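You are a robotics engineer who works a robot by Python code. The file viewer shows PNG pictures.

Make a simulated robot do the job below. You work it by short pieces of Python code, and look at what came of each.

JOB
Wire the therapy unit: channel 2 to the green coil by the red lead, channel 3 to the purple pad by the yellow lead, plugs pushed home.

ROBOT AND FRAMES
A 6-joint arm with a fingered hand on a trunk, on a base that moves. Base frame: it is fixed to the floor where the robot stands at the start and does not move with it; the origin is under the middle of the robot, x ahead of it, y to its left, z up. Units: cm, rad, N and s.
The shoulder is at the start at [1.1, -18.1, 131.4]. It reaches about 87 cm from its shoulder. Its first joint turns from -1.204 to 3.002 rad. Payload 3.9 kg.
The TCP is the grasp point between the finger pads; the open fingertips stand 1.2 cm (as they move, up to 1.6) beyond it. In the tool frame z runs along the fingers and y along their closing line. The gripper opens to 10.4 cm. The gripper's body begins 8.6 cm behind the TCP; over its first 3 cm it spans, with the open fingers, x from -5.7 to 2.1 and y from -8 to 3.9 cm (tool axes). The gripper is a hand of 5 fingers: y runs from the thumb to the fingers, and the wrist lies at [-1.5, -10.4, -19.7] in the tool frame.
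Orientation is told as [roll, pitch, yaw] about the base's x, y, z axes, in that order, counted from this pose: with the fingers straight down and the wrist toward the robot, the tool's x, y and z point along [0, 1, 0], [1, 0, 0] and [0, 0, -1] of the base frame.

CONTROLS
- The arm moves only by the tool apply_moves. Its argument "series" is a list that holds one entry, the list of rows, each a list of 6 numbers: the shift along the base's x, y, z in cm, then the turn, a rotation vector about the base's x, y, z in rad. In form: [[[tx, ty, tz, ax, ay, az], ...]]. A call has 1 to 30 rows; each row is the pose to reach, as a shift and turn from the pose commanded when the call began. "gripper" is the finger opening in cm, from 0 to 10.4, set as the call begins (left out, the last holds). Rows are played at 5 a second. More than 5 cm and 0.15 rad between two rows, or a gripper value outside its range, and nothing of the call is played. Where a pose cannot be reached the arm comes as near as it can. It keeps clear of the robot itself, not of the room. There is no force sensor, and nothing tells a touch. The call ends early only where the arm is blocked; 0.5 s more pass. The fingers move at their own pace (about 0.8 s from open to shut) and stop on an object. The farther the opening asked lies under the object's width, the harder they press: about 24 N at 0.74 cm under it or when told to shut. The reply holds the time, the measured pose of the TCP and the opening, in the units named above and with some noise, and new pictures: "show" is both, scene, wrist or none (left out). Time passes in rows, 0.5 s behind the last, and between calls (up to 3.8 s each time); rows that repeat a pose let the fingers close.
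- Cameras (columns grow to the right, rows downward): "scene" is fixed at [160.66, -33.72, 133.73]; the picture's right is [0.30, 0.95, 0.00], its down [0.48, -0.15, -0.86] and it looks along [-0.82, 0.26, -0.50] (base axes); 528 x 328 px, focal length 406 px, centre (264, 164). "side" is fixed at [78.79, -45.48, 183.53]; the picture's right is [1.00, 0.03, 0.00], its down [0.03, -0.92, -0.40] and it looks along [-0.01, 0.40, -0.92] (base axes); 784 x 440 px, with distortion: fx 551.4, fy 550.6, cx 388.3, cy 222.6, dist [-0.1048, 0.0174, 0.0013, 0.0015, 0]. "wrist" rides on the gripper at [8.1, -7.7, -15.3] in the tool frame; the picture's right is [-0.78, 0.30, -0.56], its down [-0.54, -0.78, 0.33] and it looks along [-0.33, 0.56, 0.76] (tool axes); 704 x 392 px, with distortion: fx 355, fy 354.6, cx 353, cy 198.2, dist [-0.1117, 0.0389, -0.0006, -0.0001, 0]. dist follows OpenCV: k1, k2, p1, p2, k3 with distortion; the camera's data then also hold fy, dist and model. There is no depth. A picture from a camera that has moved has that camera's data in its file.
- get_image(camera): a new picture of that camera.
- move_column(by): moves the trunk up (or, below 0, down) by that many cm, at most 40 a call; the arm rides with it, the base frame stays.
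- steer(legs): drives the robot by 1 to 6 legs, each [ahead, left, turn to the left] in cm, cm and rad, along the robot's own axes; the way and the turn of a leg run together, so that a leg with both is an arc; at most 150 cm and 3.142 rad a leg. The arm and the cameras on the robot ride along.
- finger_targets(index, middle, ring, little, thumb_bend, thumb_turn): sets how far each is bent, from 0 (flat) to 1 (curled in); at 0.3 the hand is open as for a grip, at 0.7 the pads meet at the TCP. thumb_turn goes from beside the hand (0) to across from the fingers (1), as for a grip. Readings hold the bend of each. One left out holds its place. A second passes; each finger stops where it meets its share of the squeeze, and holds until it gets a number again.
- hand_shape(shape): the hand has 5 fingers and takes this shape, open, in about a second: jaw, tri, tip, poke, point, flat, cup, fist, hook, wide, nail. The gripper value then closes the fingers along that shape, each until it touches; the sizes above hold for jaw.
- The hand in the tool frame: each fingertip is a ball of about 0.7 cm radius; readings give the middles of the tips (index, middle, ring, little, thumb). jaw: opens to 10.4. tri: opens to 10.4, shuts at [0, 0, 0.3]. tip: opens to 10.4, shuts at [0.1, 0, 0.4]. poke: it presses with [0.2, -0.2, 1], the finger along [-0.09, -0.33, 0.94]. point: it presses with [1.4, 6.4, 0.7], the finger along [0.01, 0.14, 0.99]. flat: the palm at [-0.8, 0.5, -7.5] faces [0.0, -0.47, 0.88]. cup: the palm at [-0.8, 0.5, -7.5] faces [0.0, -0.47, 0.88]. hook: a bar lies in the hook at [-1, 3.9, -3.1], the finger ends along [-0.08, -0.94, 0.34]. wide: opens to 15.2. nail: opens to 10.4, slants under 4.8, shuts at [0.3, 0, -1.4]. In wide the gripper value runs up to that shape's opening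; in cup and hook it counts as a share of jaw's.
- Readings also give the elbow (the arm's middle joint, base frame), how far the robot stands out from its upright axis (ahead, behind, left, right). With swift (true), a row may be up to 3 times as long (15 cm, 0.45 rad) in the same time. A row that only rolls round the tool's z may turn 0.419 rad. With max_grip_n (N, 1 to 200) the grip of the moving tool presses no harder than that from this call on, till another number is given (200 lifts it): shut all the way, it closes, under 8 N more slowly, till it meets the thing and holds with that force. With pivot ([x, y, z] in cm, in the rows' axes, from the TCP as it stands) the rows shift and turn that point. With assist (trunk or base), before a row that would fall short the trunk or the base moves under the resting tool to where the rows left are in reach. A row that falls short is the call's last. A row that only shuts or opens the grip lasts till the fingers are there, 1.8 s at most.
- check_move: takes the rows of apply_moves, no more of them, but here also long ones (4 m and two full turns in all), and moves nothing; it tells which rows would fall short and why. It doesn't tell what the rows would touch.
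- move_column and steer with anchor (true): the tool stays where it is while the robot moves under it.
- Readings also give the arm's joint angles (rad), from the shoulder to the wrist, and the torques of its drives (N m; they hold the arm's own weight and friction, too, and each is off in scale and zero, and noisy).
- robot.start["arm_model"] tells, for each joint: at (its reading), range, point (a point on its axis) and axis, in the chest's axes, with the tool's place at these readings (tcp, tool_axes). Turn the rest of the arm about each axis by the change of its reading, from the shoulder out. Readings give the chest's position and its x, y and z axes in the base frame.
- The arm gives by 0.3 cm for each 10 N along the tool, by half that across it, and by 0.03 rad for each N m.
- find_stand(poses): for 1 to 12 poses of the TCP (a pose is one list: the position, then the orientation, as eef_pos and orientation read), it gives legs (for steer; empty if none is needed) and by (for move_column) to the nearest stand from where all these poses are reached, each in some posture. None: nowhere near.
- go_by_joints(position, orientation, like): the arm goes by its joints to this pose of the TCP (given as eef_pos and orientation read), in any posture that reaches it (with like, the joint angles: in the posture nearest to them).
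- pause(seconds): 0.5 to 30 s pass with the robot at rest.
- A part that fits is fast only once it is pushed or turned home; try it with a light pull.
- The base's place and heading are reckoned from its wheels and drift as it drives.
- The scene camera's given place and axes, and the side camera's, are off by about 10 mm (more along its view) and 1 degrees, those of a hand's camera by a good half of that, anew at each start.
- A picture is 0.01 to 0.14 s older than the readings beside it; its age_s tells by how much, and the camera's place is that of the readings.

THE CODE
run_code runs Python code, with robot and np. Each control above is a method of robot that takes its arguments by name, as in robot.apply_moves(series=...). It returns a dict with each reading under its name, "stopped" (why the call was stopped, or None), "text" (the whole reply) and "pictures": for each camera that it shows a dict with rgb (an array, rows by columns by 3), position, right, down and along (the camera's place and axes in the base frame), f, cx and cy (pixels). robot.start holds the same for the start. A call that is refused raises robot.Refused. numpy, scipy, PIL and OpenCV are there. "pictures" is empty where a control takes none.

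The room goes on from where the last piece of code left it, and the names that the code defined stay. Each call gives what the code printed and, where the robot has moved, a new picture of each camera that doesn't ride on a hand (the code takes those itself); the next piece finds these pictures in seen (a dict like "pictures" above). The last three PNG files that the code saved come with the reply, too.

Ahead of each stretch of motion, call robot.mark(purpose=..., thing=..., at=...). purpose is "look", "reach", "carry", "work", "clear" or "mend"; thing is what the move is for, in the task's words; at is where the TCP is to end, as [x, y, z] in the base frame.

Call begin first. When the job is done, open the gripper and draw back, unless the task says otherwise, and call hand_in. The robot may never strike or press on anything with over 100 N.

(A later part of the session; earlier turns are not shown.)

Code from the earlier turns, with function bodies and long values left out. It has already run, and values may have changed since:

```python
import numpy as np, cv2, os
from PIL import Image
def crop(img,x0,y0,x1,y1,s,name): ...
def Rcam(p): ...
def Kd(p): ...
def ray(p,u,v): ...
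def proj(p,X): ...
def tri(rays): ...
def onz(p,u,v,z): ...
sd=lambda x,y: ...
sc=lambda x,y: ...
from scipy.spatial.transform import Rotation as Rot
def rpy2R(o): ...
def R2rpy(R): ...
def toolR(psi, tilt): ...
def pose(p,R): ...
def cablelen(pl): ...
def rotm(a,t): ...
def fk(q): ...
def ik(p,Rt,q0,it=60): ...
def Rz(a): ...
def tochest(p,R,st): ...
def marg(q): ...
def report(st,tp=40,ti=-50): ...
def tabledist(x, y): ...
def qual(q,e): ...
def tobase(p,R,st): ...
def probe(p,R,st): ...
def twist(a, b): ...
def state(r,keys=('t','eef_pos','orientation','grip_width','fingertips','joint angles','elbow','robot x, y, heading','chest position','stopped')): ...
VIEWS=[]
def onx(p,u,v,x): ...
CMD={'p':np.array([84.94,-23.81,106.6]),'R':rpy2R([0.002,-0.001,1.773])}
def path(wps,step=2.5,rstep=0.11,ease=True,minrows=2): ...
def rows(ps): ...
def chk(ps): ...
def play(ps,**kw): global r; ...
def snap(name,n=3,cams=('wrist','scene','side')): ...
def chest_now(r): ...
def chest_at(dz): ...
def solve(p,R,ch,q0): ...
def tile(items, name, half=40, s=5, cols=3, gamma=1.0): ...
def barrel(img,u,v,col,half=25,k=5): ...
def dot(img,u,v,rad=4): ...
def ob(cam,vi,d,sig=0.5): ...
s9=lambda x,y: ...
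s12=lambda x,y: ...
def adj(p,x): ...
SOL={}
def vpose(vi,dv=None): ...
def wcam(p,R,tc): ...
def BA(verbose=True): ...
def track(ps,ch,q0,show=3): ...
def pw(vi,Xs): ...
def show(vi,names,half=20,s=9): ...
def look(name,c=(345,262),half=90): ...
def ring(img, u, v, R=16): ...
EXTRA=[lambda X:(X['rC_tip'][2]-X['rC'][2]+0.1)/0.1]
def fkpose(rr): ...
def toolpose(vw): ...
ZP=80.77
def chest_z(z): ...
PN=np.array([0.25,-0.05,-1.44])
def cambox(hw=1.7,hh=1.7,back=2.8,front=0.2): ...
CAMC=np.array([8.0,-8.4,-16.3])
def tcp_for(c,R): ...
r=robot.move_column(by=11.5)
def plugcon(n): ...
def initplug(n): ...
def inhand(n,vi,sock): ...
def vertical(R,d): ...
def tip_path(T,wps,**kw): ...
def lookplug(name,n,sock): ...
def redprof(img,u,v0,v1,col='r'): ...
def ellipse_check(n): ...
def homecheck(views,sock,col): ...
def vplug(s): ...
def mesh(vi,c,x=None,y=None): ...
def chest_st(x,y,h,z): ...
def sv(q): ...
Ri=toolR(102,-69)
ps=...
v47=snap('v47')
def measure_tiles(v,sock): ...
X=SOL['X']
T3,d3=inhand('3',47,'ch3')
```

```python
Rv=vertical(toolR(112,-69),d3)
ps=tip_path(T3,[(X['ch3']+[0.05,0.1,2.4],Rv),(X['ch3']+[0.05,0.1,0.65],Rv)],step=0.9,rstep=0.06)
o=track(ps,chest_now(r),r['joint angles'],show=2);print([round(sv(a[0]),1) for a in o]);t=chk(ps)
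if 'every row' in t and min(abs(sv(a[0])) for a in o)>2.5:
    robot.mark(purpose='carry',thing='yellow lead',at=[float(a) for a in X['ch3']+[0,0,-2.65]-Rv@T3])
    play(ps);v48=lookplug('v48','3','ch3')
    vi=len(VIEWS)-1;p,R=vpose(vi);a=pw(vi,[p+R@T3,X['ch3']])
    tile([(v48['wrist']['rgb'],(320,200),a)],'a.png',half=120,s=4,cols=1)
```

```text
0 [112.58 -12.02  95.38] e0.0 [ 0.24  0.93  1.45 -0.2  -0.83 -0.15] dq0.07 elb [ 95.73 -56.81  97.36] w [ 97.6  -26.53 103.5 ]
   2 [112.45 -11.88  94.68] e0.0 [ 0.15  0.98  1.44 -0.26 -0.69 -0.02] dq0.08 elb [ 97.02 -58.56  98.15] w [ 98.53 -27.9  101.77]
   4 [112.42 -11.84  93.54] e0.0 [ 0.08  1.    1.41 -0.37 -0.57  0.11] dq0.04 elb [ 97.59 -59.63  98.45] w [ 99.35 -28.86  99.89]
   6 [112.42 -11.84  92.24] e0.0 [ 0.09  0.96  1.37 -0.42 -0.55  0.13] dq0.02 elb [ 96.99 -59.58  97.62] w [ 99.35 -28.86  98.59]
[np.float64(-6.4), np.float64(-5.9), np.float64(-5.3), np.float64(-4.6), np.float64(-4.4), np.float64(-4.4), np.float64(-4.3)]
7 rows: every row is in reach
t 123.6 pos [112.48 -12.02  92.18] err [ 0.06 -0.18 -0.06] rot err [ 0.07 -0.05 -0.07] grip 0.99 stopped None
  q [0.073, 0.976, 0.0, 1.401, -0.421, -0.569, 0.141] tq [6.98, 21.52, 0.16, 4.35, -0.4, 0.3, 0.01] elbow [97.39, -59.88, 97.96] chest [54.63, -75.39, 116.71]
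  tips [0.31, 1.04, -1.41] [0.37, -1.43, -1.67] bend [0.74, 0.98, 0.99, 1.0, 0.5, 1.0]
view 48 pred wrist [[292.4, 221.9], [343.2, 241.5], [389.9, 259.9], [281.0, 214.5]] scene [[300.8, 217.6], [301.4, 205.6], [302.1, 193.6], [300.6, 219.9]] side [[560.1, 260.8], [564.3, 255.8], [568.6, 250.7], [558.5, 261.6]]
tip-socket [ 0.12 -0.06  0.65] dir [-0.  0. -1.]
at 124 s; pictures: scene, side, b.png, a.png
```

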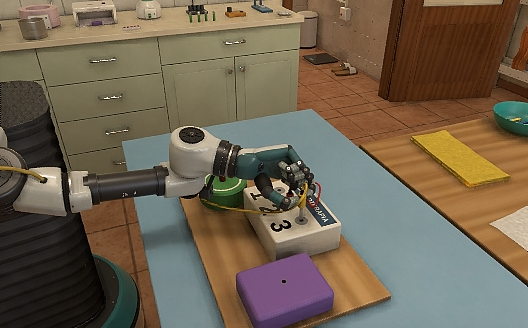

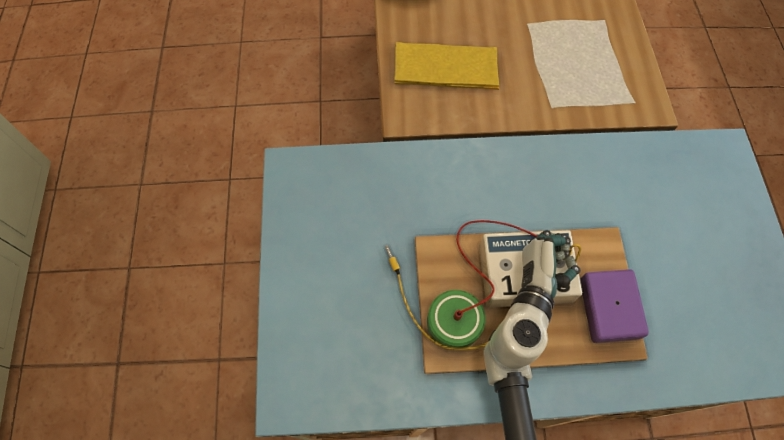

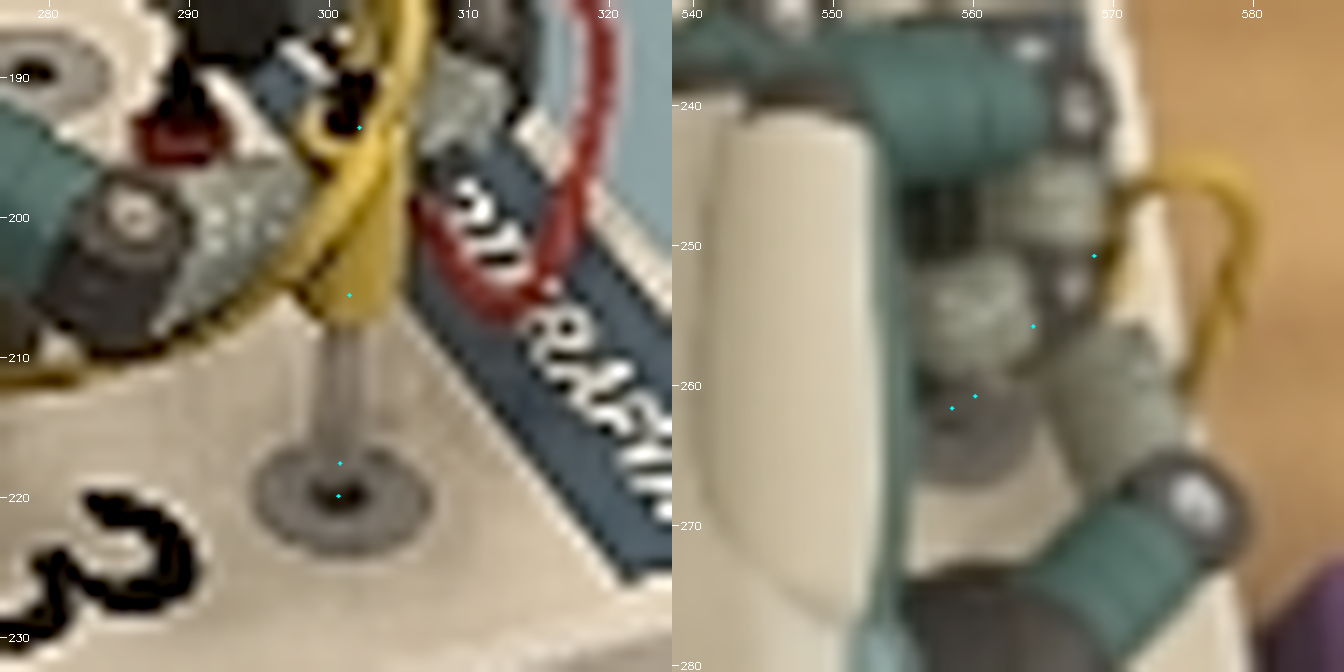

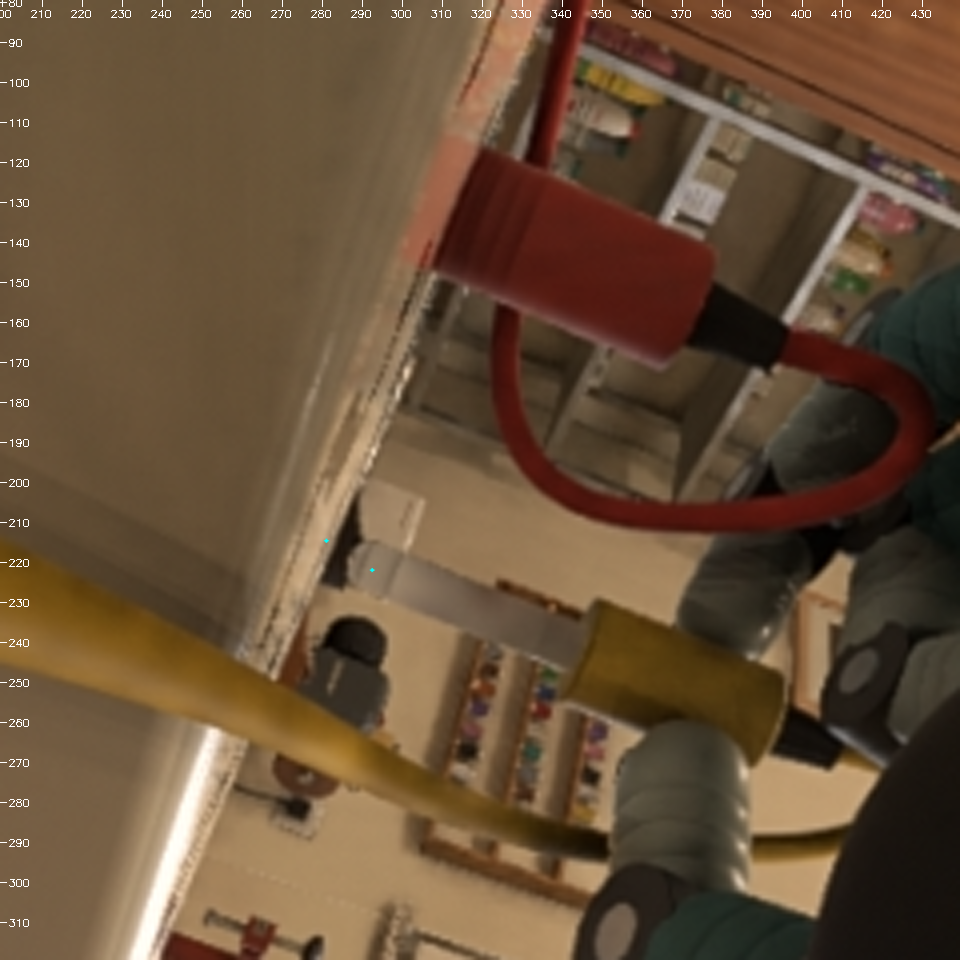

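```python
p0=CMD['p'].copy()
play([(p0+[-0.1,0.06,-z],Rv) for z in(0.15,0.5,0.9,1.3,1.65,1.95)])
v49=lookplug('v49','3','ch3')
tile([(v49['wrist']['rgb'],(370,215))],'a.png',half=110,s=4,cols=1,gamma=0.7)
```

```text
t 129.4 pos [112.33 -12.01  90.45] err [ 0.01 -0.23  0.16] rot err [ 0.23  0.01 -0.07] grip 0.99 stopped None
  q [0.093, 0.932, 0.0, 1.354, -0.483, -0.532, 0.162] tq [6.73, 18.87, 0.14, 3.67, -0.06, 0.31, 0.02] elbow [96.64, -59.51, 96.74] chest [54.44, -75.31, 116.75]
  tips [0.31, 1.04, -1.41] [0.17, -1.32, -1.61] bend [0.74, 0.98, 0.99, 1.0, 0.5, 1.0]
view 49 pred wrist [[292.4, 221.9], [343.2, 241.5], [389.9, 259.9], [311.6, 230.2]] scene [[300.6, 224.2], [301.2, 212.5], [301.9, 200.8], [300.6, 219.9]] side [[556.9, 263.2], [560.9, 258.4], [565.1, 253.5], [558.5, 261.6]]
tip-socket [-0.01  0.04 -1.02] dir [-0.  0. -1.]
at 129 s; pictures: scene, side, b.png, a.png
```

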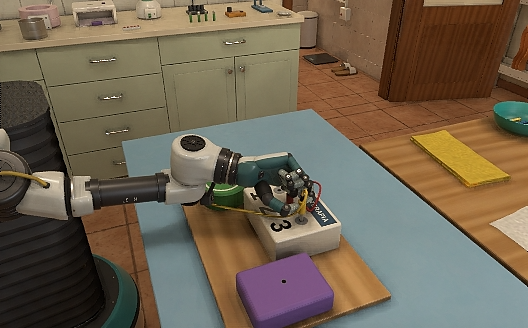

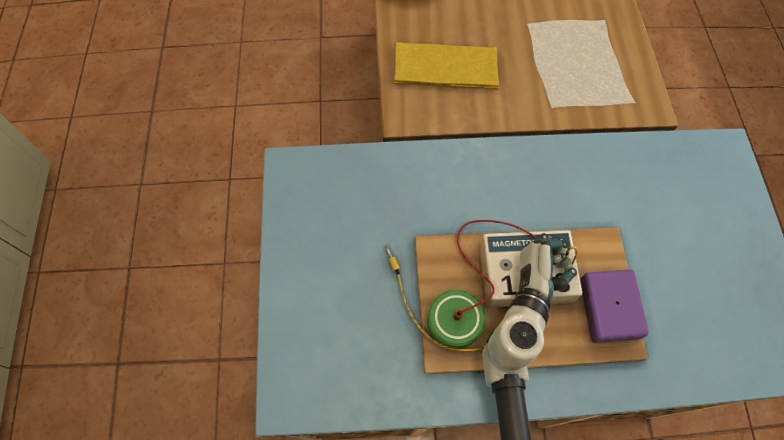

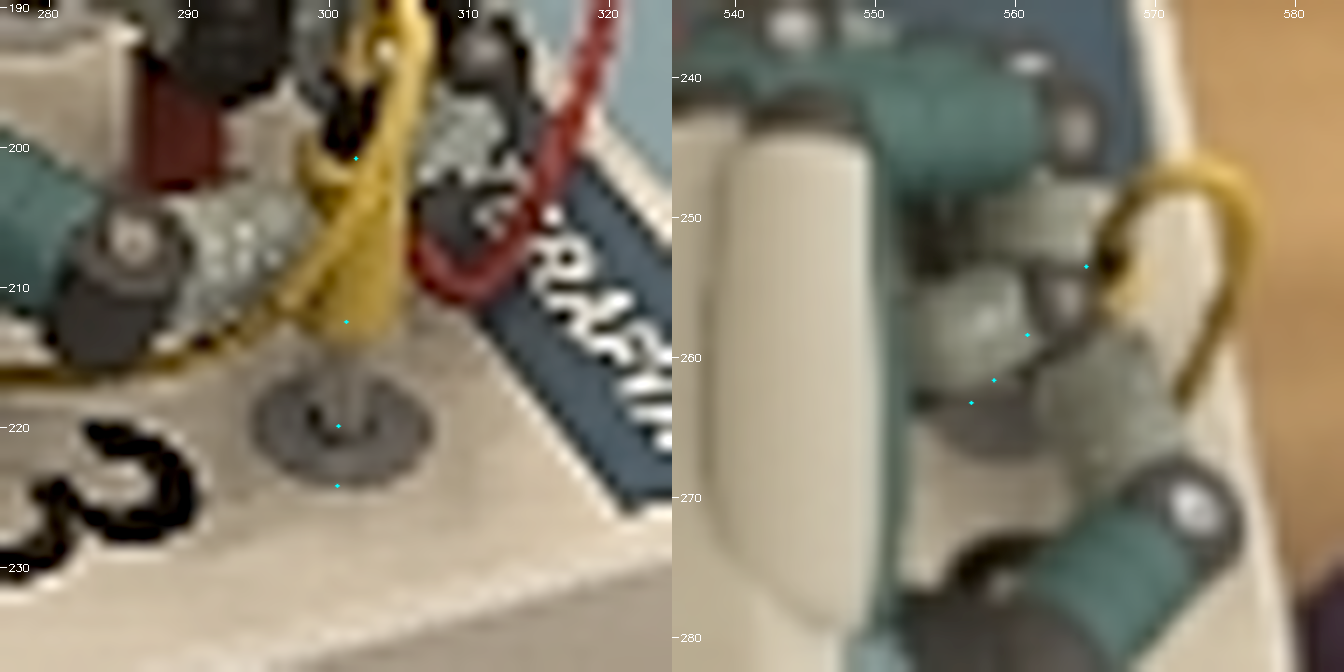

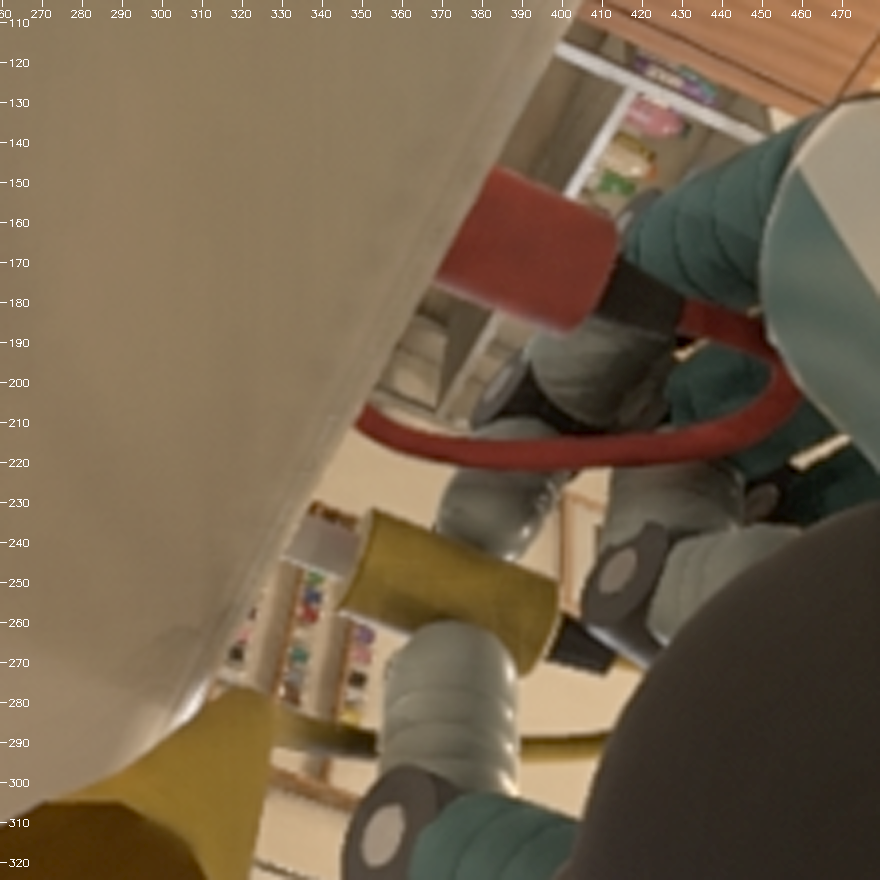

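```python
PV=np.array([0.27,-0.12,-1.5])
c0=CMD['p']+Rv@PV
hz=Rv[:,2].copy();hz[2]=0;hz/=np.linalg.norm(hz)
def piv(f):
    R=Rz(np.radians(-10*f))@Rv@Rot.from_euler('y',np.radians(23*f)).as_matrix();return R
R=piv(1);print('alpha new',np.degrees(np.arctan2(*(R.T@[0,0,-1])[[0,2]])),R.T@[0,0,-1])
ps=[(CMD['p'],Rv)]+[(c0+0.2*f*hz+[0,0,0.05*f]-piv(f)@PV,piv(f)) for f in(0.1,0.25,0.43,0.62,0.8,0.93,1.0)]
o=track(ps,chest_now(r),r['joint angles'],show=3);print([round(sv(a[0]),1) for a in o]);t=chk(ps)
pe=ps[-1][0]+[0,0,-2.0];print('at home: ch2 relief top in tool',R.T@(X['ch2']+[0,0,3.66]-pe),'barrel top',R.T@(X['ch2']+[0,0,2.66]-pe),'cam',pe+R@CAMC)
print('now: relief top in tool',Rv.T@(X['ch2']+[0,0,3.66]-CMD['p']))
```

```text
alpha new 50.72147566017758 [ 0.77 -0.06  0.63]
   0 [112.32 -11.78  90.29] e0.0 [ 0.1   0.92  1.32 -0.5  -0.51  0.17] dq0.03 elb [ 96.06 -59.41  96.51] w [ 99.26 -28.79  96.63]
   3 [112.39 -11.85  90.06] e0.0 [ 0.16  0.93  1.39 -0.15 -0.65 -0.04] dq0.12 elb [ 95.98 -58.23  96.95] w [ 99.55 -27.56  99.47]
   6 [112.42 -11.94  89.8 ] e0.0 [ 0.25  0.95  1.4   0.11 -0.81 -0.13] dq0.06 elb [ 96.   -56.6   97.86] w [100.58 -26.13 102.4 ]
   7 [112.41 -11.95  89.77] e0.0 [ 0.26  0.95  1.4   0.15 -0.83 -0.14] dq0.03 elb [ 96.   -56.36  98.  ] w [100.77 -25.95 102.77]
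[np.float64(-4.1), np.float64(-4.5), np.float64(-5.1), np.float64(-5.7), np.float64(-6.1), np.float64(-6.2), np.float64(-6.3), np.float64(-6.3)]
8 rows: every row is in reach
at home: ch2 relief top in tool [ 1.47  0.87 -6.76] barrel top [ 2.25  0.81 -6.12] cam [ 96.94 -24.1   91.39]
now: relief top in tool [ 1.12  1.58 -5.85]
at 129 s; pictures: scene, side
```

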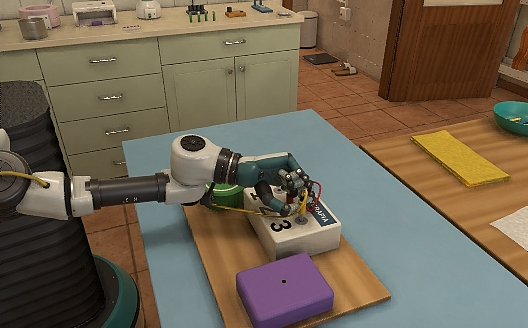

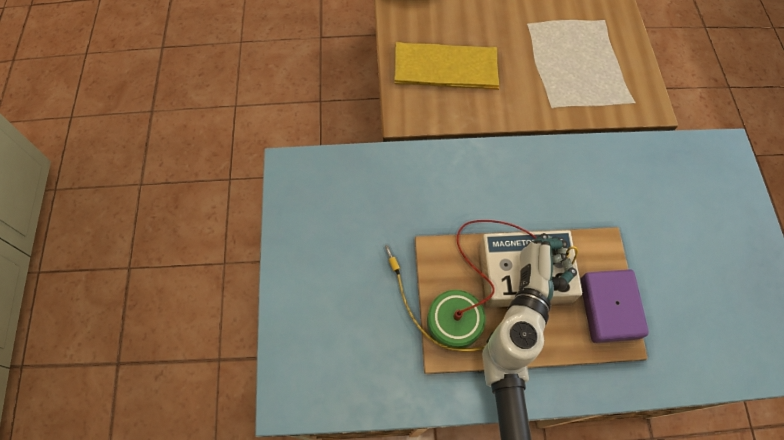

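```python
def piv(f): return Rz(np.radians(-12*f))@Rv@Rot.from_euler('y',np.radians(23*f)).as_matrix()
ps=[(c0+0.08*f*hz+[0,0,-0.1*f]-piv(f)@PV,piv(f)) for f in(0.1,0.25,0.43,0.62,0.8,0.93,1.0)]
robot.mark(purpose='work',thing='yellow lead',at=[float(a) for a in ps[-1][0]+[0,0,-2]])
play(ps);Rv2=CMD['R']
v50=snap('v50');vi=len(VIEWS)-1
s=X['ch3'];ax3=np.array([s,s+[0,0,1.8],s+[0,0,4.46]])
tile([(v50['wrist']['rgb'],(370,215),pw(vi,ax3))],'a.png',half=110,s=4,cols=1,gamma=0.7)
tile([(v49['scene']['rgb'],(300,205),proj(SOL['fx']['scene'],ax3)),(v50['scene']['rgb'],(300,205),proj(SOL['fx']['scene'],ax3))],'b.png',half=24,s=14,cols=2,gamma=0.8)
```

```text
t 131.2 pos [112.31 -12.21  89.56] err [-0.01 -0.17 -0.06] rot err [ 0.29  0.3  -0.09] grip 0.85 stopped None
  q [0.278, 0.93, 0.0, 1.422, 0.101, -0.876, -0.108] tq [8.05, 19.88, 0.08, 3.82, -0.59, 0.42, -0.06] elbow [95.48, -56.22, 97.36] chest [54.44, -75.26, 116.74]
  tips [0.31, 1.04, -1.41] [0.2, -1.39, -1.49] bend [0.74, 0.98, 0.99, 1.0, 0.5, 1.0]
at 131 s; pictures: scene, side, a.png, b.png
```

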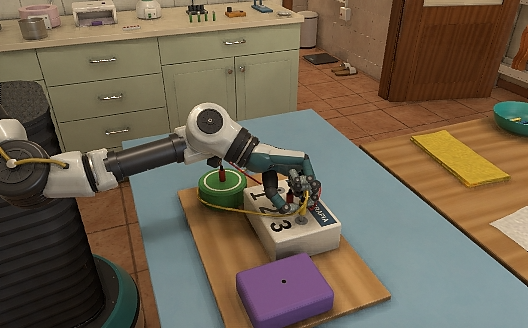

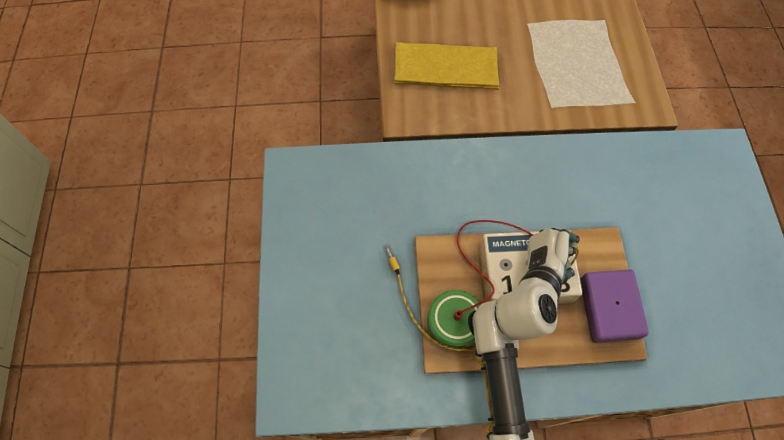

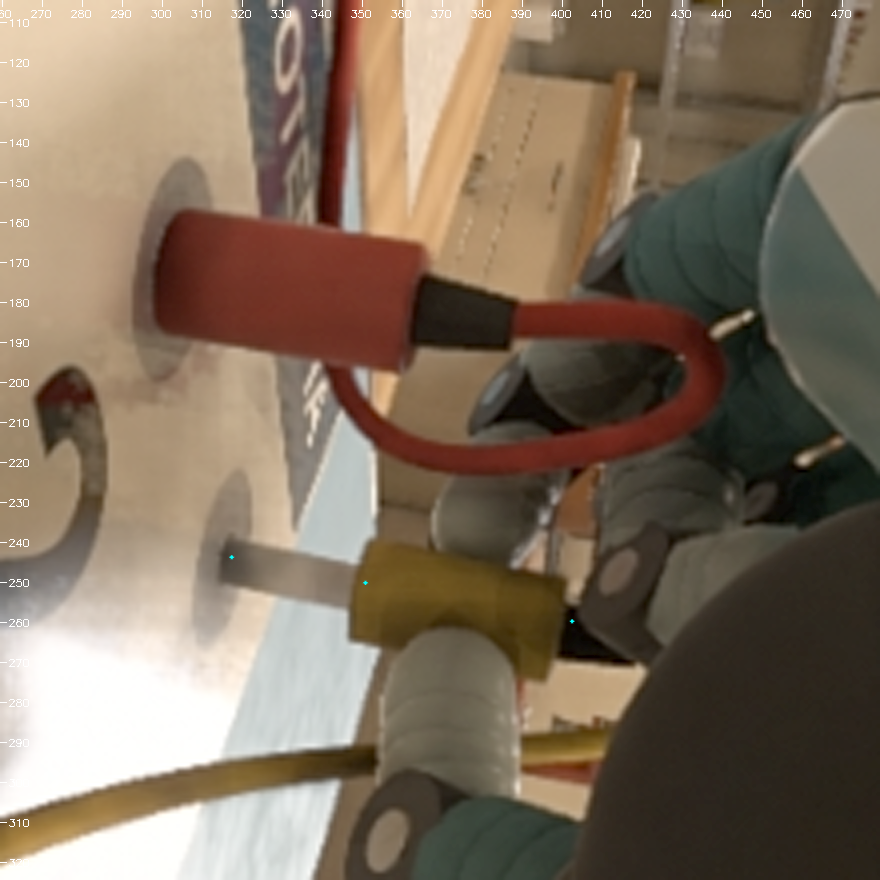

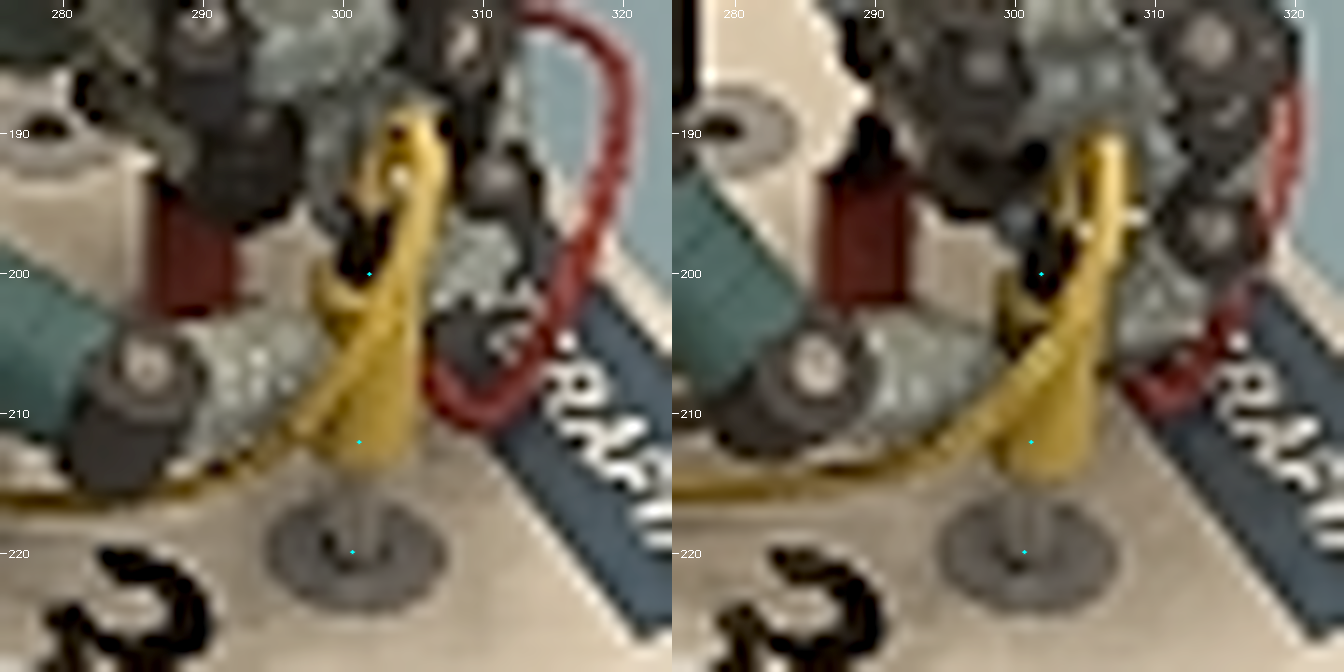

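```python
robot.mark(purpose='work',thing='yellow lead',at=[float(a) for a in CMD['p']+[0,0,-2.1]])
p0=CMD['p'].copy()
play([(p0+[-0.04,0.03,-z],Rv2) for z in(0.1,0.45,0.9,1.35,1.8,2.15,2.5,2.75)],gripper=0,max_grip_n=200)
v51=snap('v51');vi=len(VIEWS)-1
ax3=np.array([s,s+[0,0,2.66]])
tile([(v51['wrist']['rgb'],(385,225),pw(vi,ax3))],'a.png',half=90,s=5,cols=1,gamma=0.6)
tile([(v51['scene']['rgb'],(300,210),proj(SOL['fx']['scene'],ax3))],'b.png',half=24,s=14,cols=1,gamma=0.8)
```

```text
t 133.1 pos [112.06 -12.2   87.69] err [-0.22 -0.19  0.82] rot err [0.44 0.09 0.13] grip 0.76 stopped None
  q [0.271, 0.888, 0.0, 1.377, 0.052, -0.822, -0.096] tq [4.29, 14.43, 0.08, 1.4, 0.73, -0.39, 0.15] elbow [95.01, -56.2, 96.45] chest [54.18, -75.47, 116.61]
  tips [0.33, 1.06, -1.24] [-0.1, -1.21, -1.62] bend [0.74, 1.0, 1.0, 1.0, 0.5, 1.0]
at 133 s; pictures: scene, side, a.png, b.png
```

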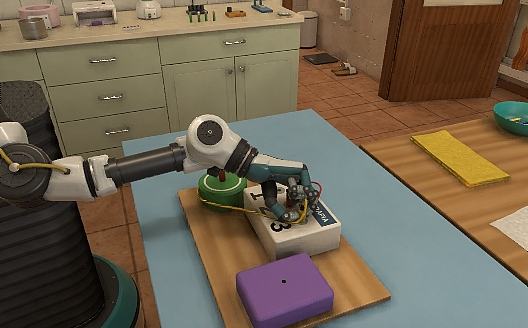

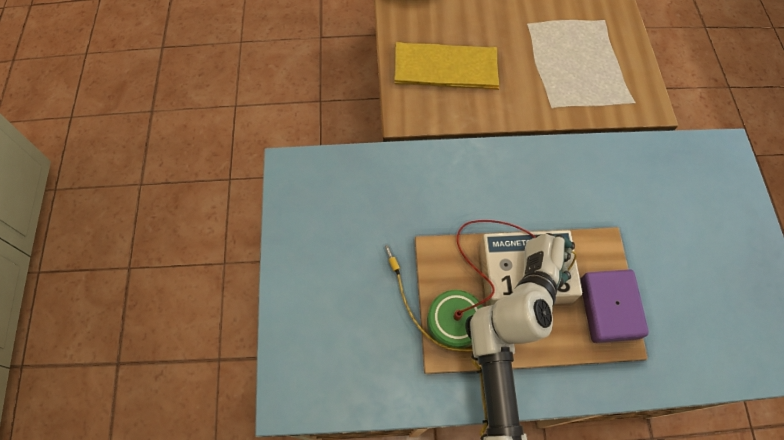

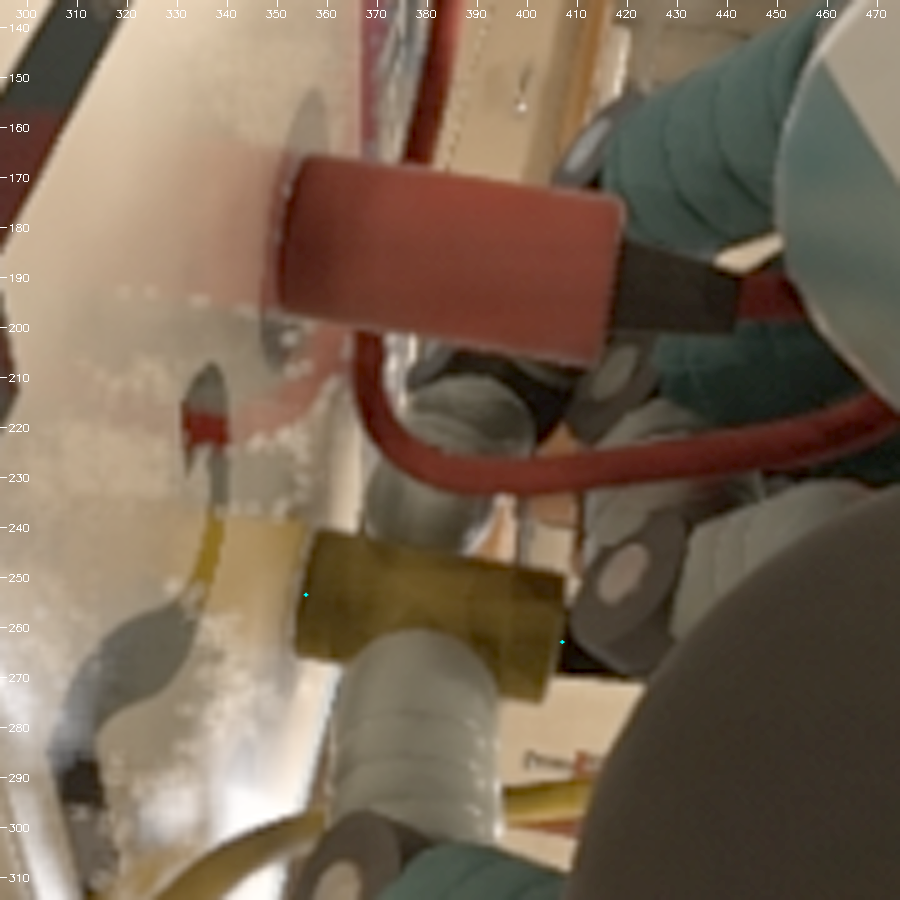

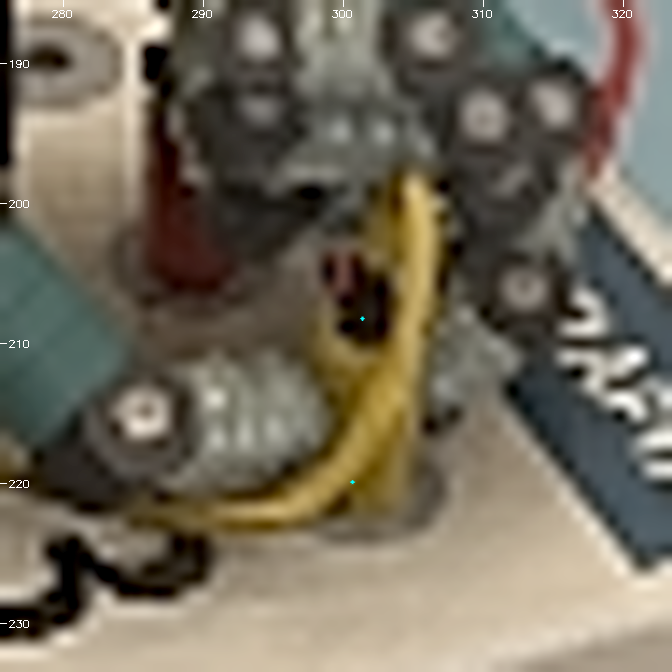

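```python
robot.mark(purpose='work',thing='yellow lead',at=[float(a) for a in r['eef_pos']])
p0=CMD['p'].copy()
play([(p0+[0,0,z],Rv2) for z in(0.5,1.0,1.4)],max_grip_n=6,gripper=0)
v52=snap('v52');vi=len(VIEWS)-1
tile([(VIEWS[i]['wrist']['rgb'],(370,245),pw(i,ax3)) for i in(vi-1,vi)],'a.png',half=45,s=8,cols=2,gamma=0.6)
si=v52['side']['rgb'];fs=SOL['fx']['side'];tile([(si,(393,260))],'b.png',half=24,s=12,cols=1)
uv=barrel(si,394,263,'y',k=4);Cy=onz(fs,*uv,ZP);print(uv,Cy)
print('pad corners',[onz(fs,*sd(*c),85.46) for c in[(916,400),(1058,390),(1103,585),(945,607)]])
print('unit corners',[onz(fs,*sd(*c),87.29) for c in[(610,283),(872,272),(906,466),(637,480)]])
```

```text
t 134.1 pos [112.14 -12.26  88.01] err [-0.14 -0.25 -0.26] rot err [ 0.15  0.39 -0.08] grip 0.73 stopped None
  q [0.265, 0.906, 0.0, 1.401, 0.073, -0.848, -0.094] tq [9.72, 26.76, 0.05, 5.98, -1.92, 0.65, -0.14] elbow [95.56, -56.55, 96.68] chest [54.59, -75.27, 116.7]
  tips [0.33, 1.06, -1.24] [0.2, -1.34, -1.48] bend [0.74, 1.0, 1.0, 1.0, 0.5, 1.0]
(np.float64(393.6456155632985), np.float64(263.6718931475029)) [80.74 -9.95 80.77]
pad corners [array([116.63, -14.16,  85.46]), array([125.95, -13.72,  85.46]), array([126.47, -26.21,  85.46]), array([116.44, -27.2 ,  85.46])]
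unit corners [array([97.61, -6.62, 87.29]), array([114.43,  -6.17,  87.29]), array([114.67, -18.93,  87.29]), array([ 98.18, -19.4 ,  87.29])]
at 134 s; pictures: scene, side, a.png, b.png
```

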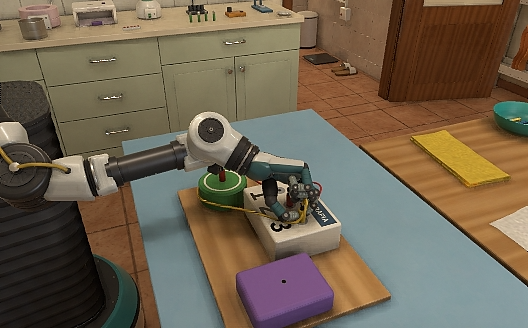

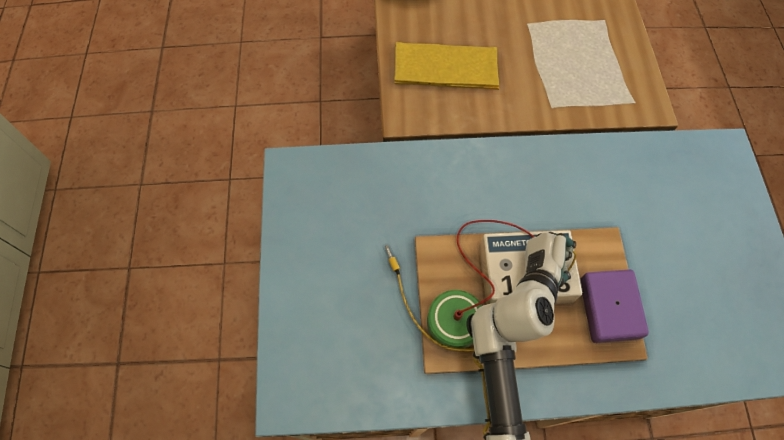

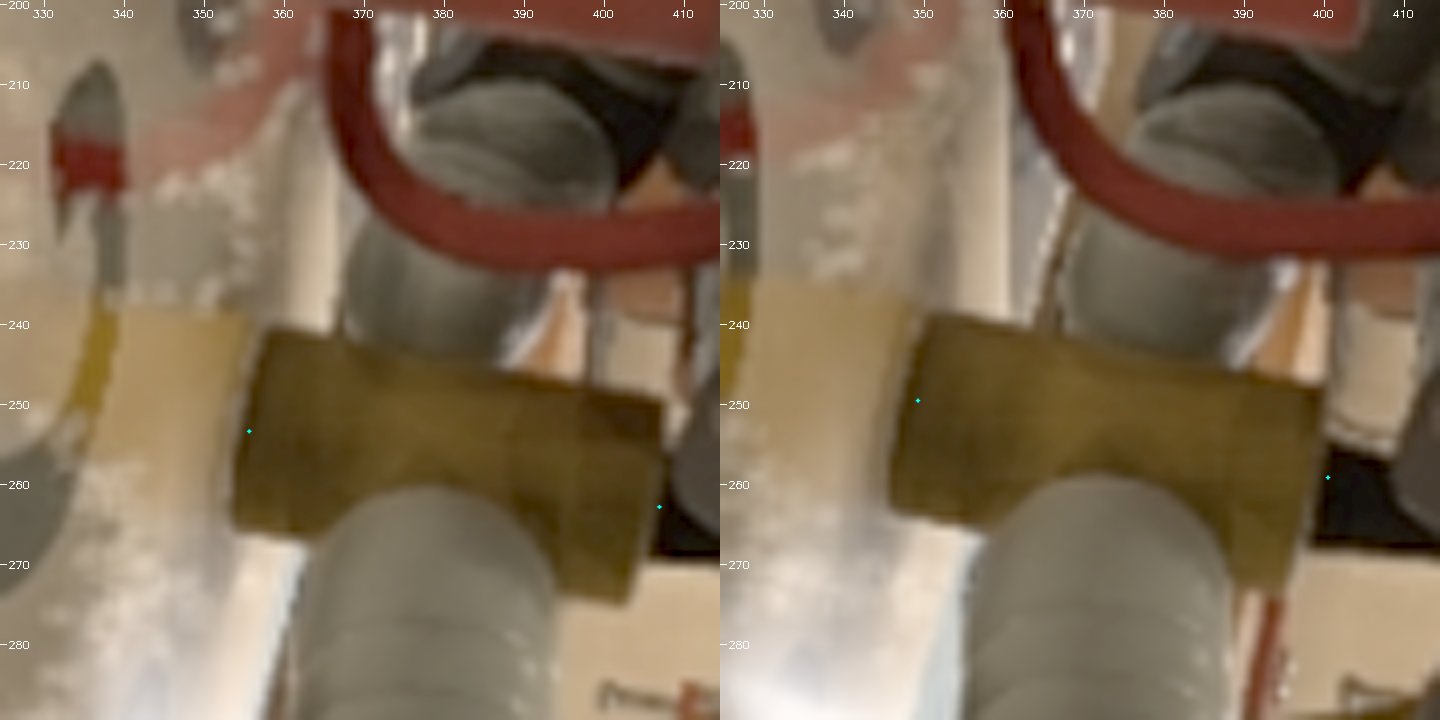

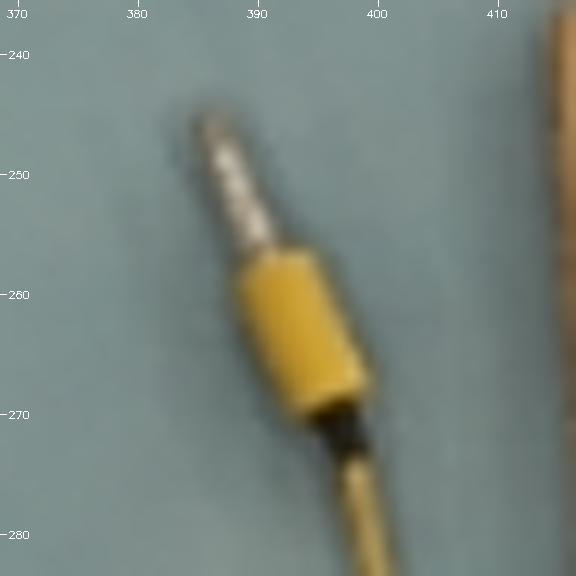

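```python
Ty=onz(fs,386.3,246.3,ZP-0.1);d=Ty-Cy;azy=np.degrees(np.arctan2(d[1],d[0]))%360;print(azy,np.linalg.norm(d))
TILT=26
Rg=toolR(azy-91,TILT);ax=np.array([np.cos(np.radians(azy)),np.sin(np.radians(azy)),0]);G=Cy-0.45*ax
c0=CMD['p']+Rv2@PN;hb=-Rv2[:,2].copy();hb[2]=0;hb/=np.linalg.norm(hb)
R1=toolR(78,-34);R2_=toolR(46,2)
ps=[(CMD['p']+[0,0,-0.3],Rv2)]*2+path([(tcp_for(c0+0.6*hb+[0,0,3],Rv2),Rv2),(tcp_for(c0+2*hb+[0,0,7.5],Rv2),Rv2),(tcp_for([98,-11.5,99],R1),R1),(tcp_for([85,-9.5,94],R2_),R2_),(tcp_for(G+[0,0,3.5],Rg),Rg)],step=2.5,rstep=0.115)
o=track(ps,chest_now(r),r['joint angles'],show=3);print('min margin',min(marg(a[0]) for a in o));t=chk(ps)
if 'every row' in t:
    robot.mark(purpose='clear',thing='yellow lead',at=[float(a) for a in ps[6][0]])
    play(ps[:7],gripper=2.2);v53=snap('v53')
    Image.fromarray(v53['wrist']['rgb']).save('w.png');tile([(v53['scene']['rgb'],(290,195))],'b.png',half=50,s=8,cols=1,gamma=0.8)
```

```text
110.43083675311169 3.9732615197654715
   0 [112.28 -12.01  87.97] e0.0 [ 0.28  0.89  1.37  0.07 -0.83 -0.12] dq0.03 elb [ 94.93 -55.95  96.61] w [100.14 -25.59 100.96]
   3 [111.75 -12.13  91.03] e0.0 [ 0.28  0.95  1.45  0.12 -0.9  -0.11] dq0.04 elb [ 96.01 -56.03  97.94] w [ 99.63 -25.71 104.04]
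   6 [110.11 -12.46  95.93] e0.0 [ 0.32  1.    1.56  0.19 -1.06 -0.11] dq0.06 elb [ 97.   -55.53  99.71] w [ 97.94 -25.82 109.1 ]
   9 [103.95 -12.08  97.57] e0.0 [ 0.62  0.74  1.55  0.01 -1.44 -0.14] dq0.12 elb [ 89.83 -48.75  96.74] w [ 91.66 -22.42 113.14]
  12 [ 96.81 -11.4   97.79] e0.0 [ 0.81  0.52  1.48 -0.17 -1.65  0.01] dq0.10 elb [ 82.99 -43.89  96.72] w [ 85.81 -19.45 115.53]
  15 [ 90.52 -10.33  95.96] e0.0 [ 0.84  0.41  1.47 -0.21 -1.72  0.34] dq0.11 elb [ 79.36 -42.88  96.12] w [ 81.95 -18.46 114.95]
  18 [85.75 -9.62 93.07] e0.0 [ 0.8   0.35  1.49 -0.19 -1.74  0.69] dq0.12 elb [ 77.5  -43.56  94.67] w [ 79.66 -18.47 112.69]
  21 [83.   -9.62 89.56] e0.0 [ 0.68  0.29  1.56 -0.24 -1.66  1.03] dq0.11 elb [ 76.21 -46.31  91.64] w [ 77.27 -20.31 108.35]
  24 [81.33 -9.78 85.33] e0.0 [ 0.56  0.23  1.57 -0.34 -1.53  1.33] dq0.09 elb [ 74.81 -49.48  88.98] w [ 75.18 -21.99 103.04]
  26 [80.81 -9.97 82.87] e0.0 [ 0.5   0.2   1.56 -0.39 -1.45  1.5 ] dq0.08 elb [ 74.19 -51.22  87.82] w [ 74.29 -22.86  99.94]
min margin 0.2719982392252458
27 rows: every row is in reach
t 136.0 pos [109.95 -12.59  96.04] err [-0.16 -0.13  0.11] rot err [-0.21  0.2  -0.2 ] grip 2.15 stopped None
  q [0.33, 0.991, 0.0, 1.58, 0.176, -1.087, -0.122] tq [8.94, 20.24, 0.08, 4.26, -0.92, 0.74, -0.08] elbow [96.84, -55.32, 99.46] chest [54.48, -75.31, 116.61]
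  tips [0.14, 1.81, -1.26] [0.22, -1.9, -1.48] bend [0.72, 0.93, 0.95, 0.96, 0.5, 1.0]
at 136 s; pictures: scene, side, w.png, b.png
```

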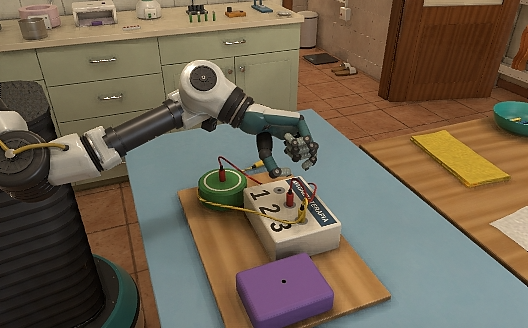

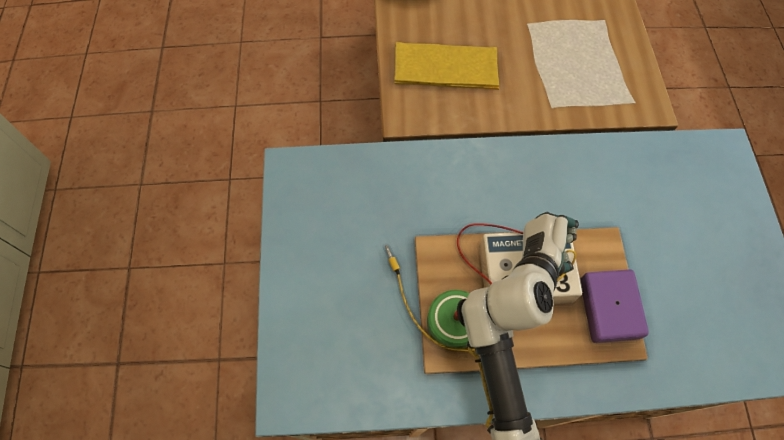

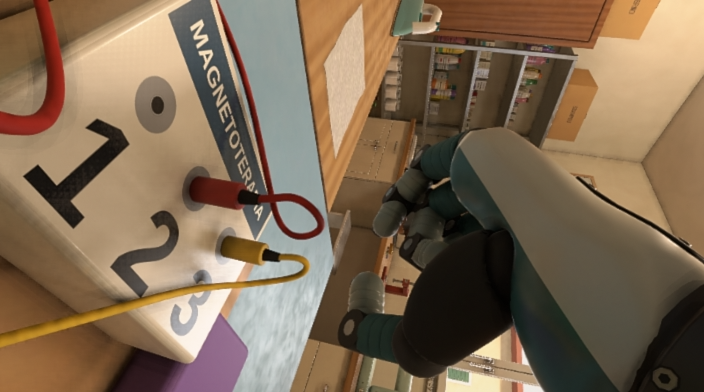

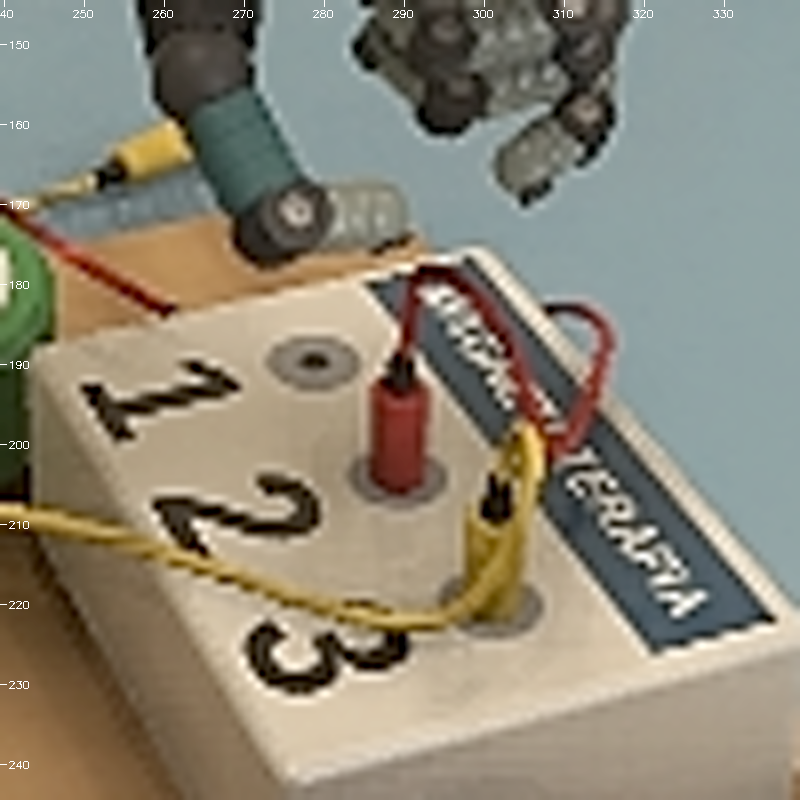

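```python
print(barrel(v53['side']['rgb'],394,263,'y',k=4))
robot.mark(purpose='reach',thing='yellow lead',at=[float(a) for a in tcp_for(G,Rg)])
play(ps[7:]);v54=snap('v54');vi=len(VIEWS)-1
uv=pw(vi,[Cy,Ty]);print(vi,uv)
tile([(v54['wrist']['rgb'],(350,245),uv)],'a.png',half=80,s=6,cols=1,gamma=0.8)
tile([(v54['scene']['rgb'],(245,155)),(v54['side']['rgb'],(405,275))],'b.png',half=40,s=8,cols=2,gamma=0.8)
```

```text
(np.float64(393.61635404454864), np.float64(263.6204572098476))
t 140.4 pos [ 80.84 -10.05  83.08] err [ 0.03 -0.08  0.21] rot err [ 0.32  0.17 -0.29] grip 2.15 stopped None
  q [0.499, 0.192, 0.0, 1.573, -0.394, -1.459, 1.503] tq [11.08, 6.19, 0.06, 7.43, -0.92, 0.58, -0.17] elbow [74.18, -51.51, 88.04] chest [54.35, -75.29, 116.79]
  tips [0.14, 1.81, -1.26] [0.22, -1.9, -1.48] bend [0.72, 0.93, 0.95, 0.96, 0.5, 1.0]
54 [[353.95 275.68]
 [290.58 254.63]]
at 140 s; pictures: scene, side, a.png, b.png
```

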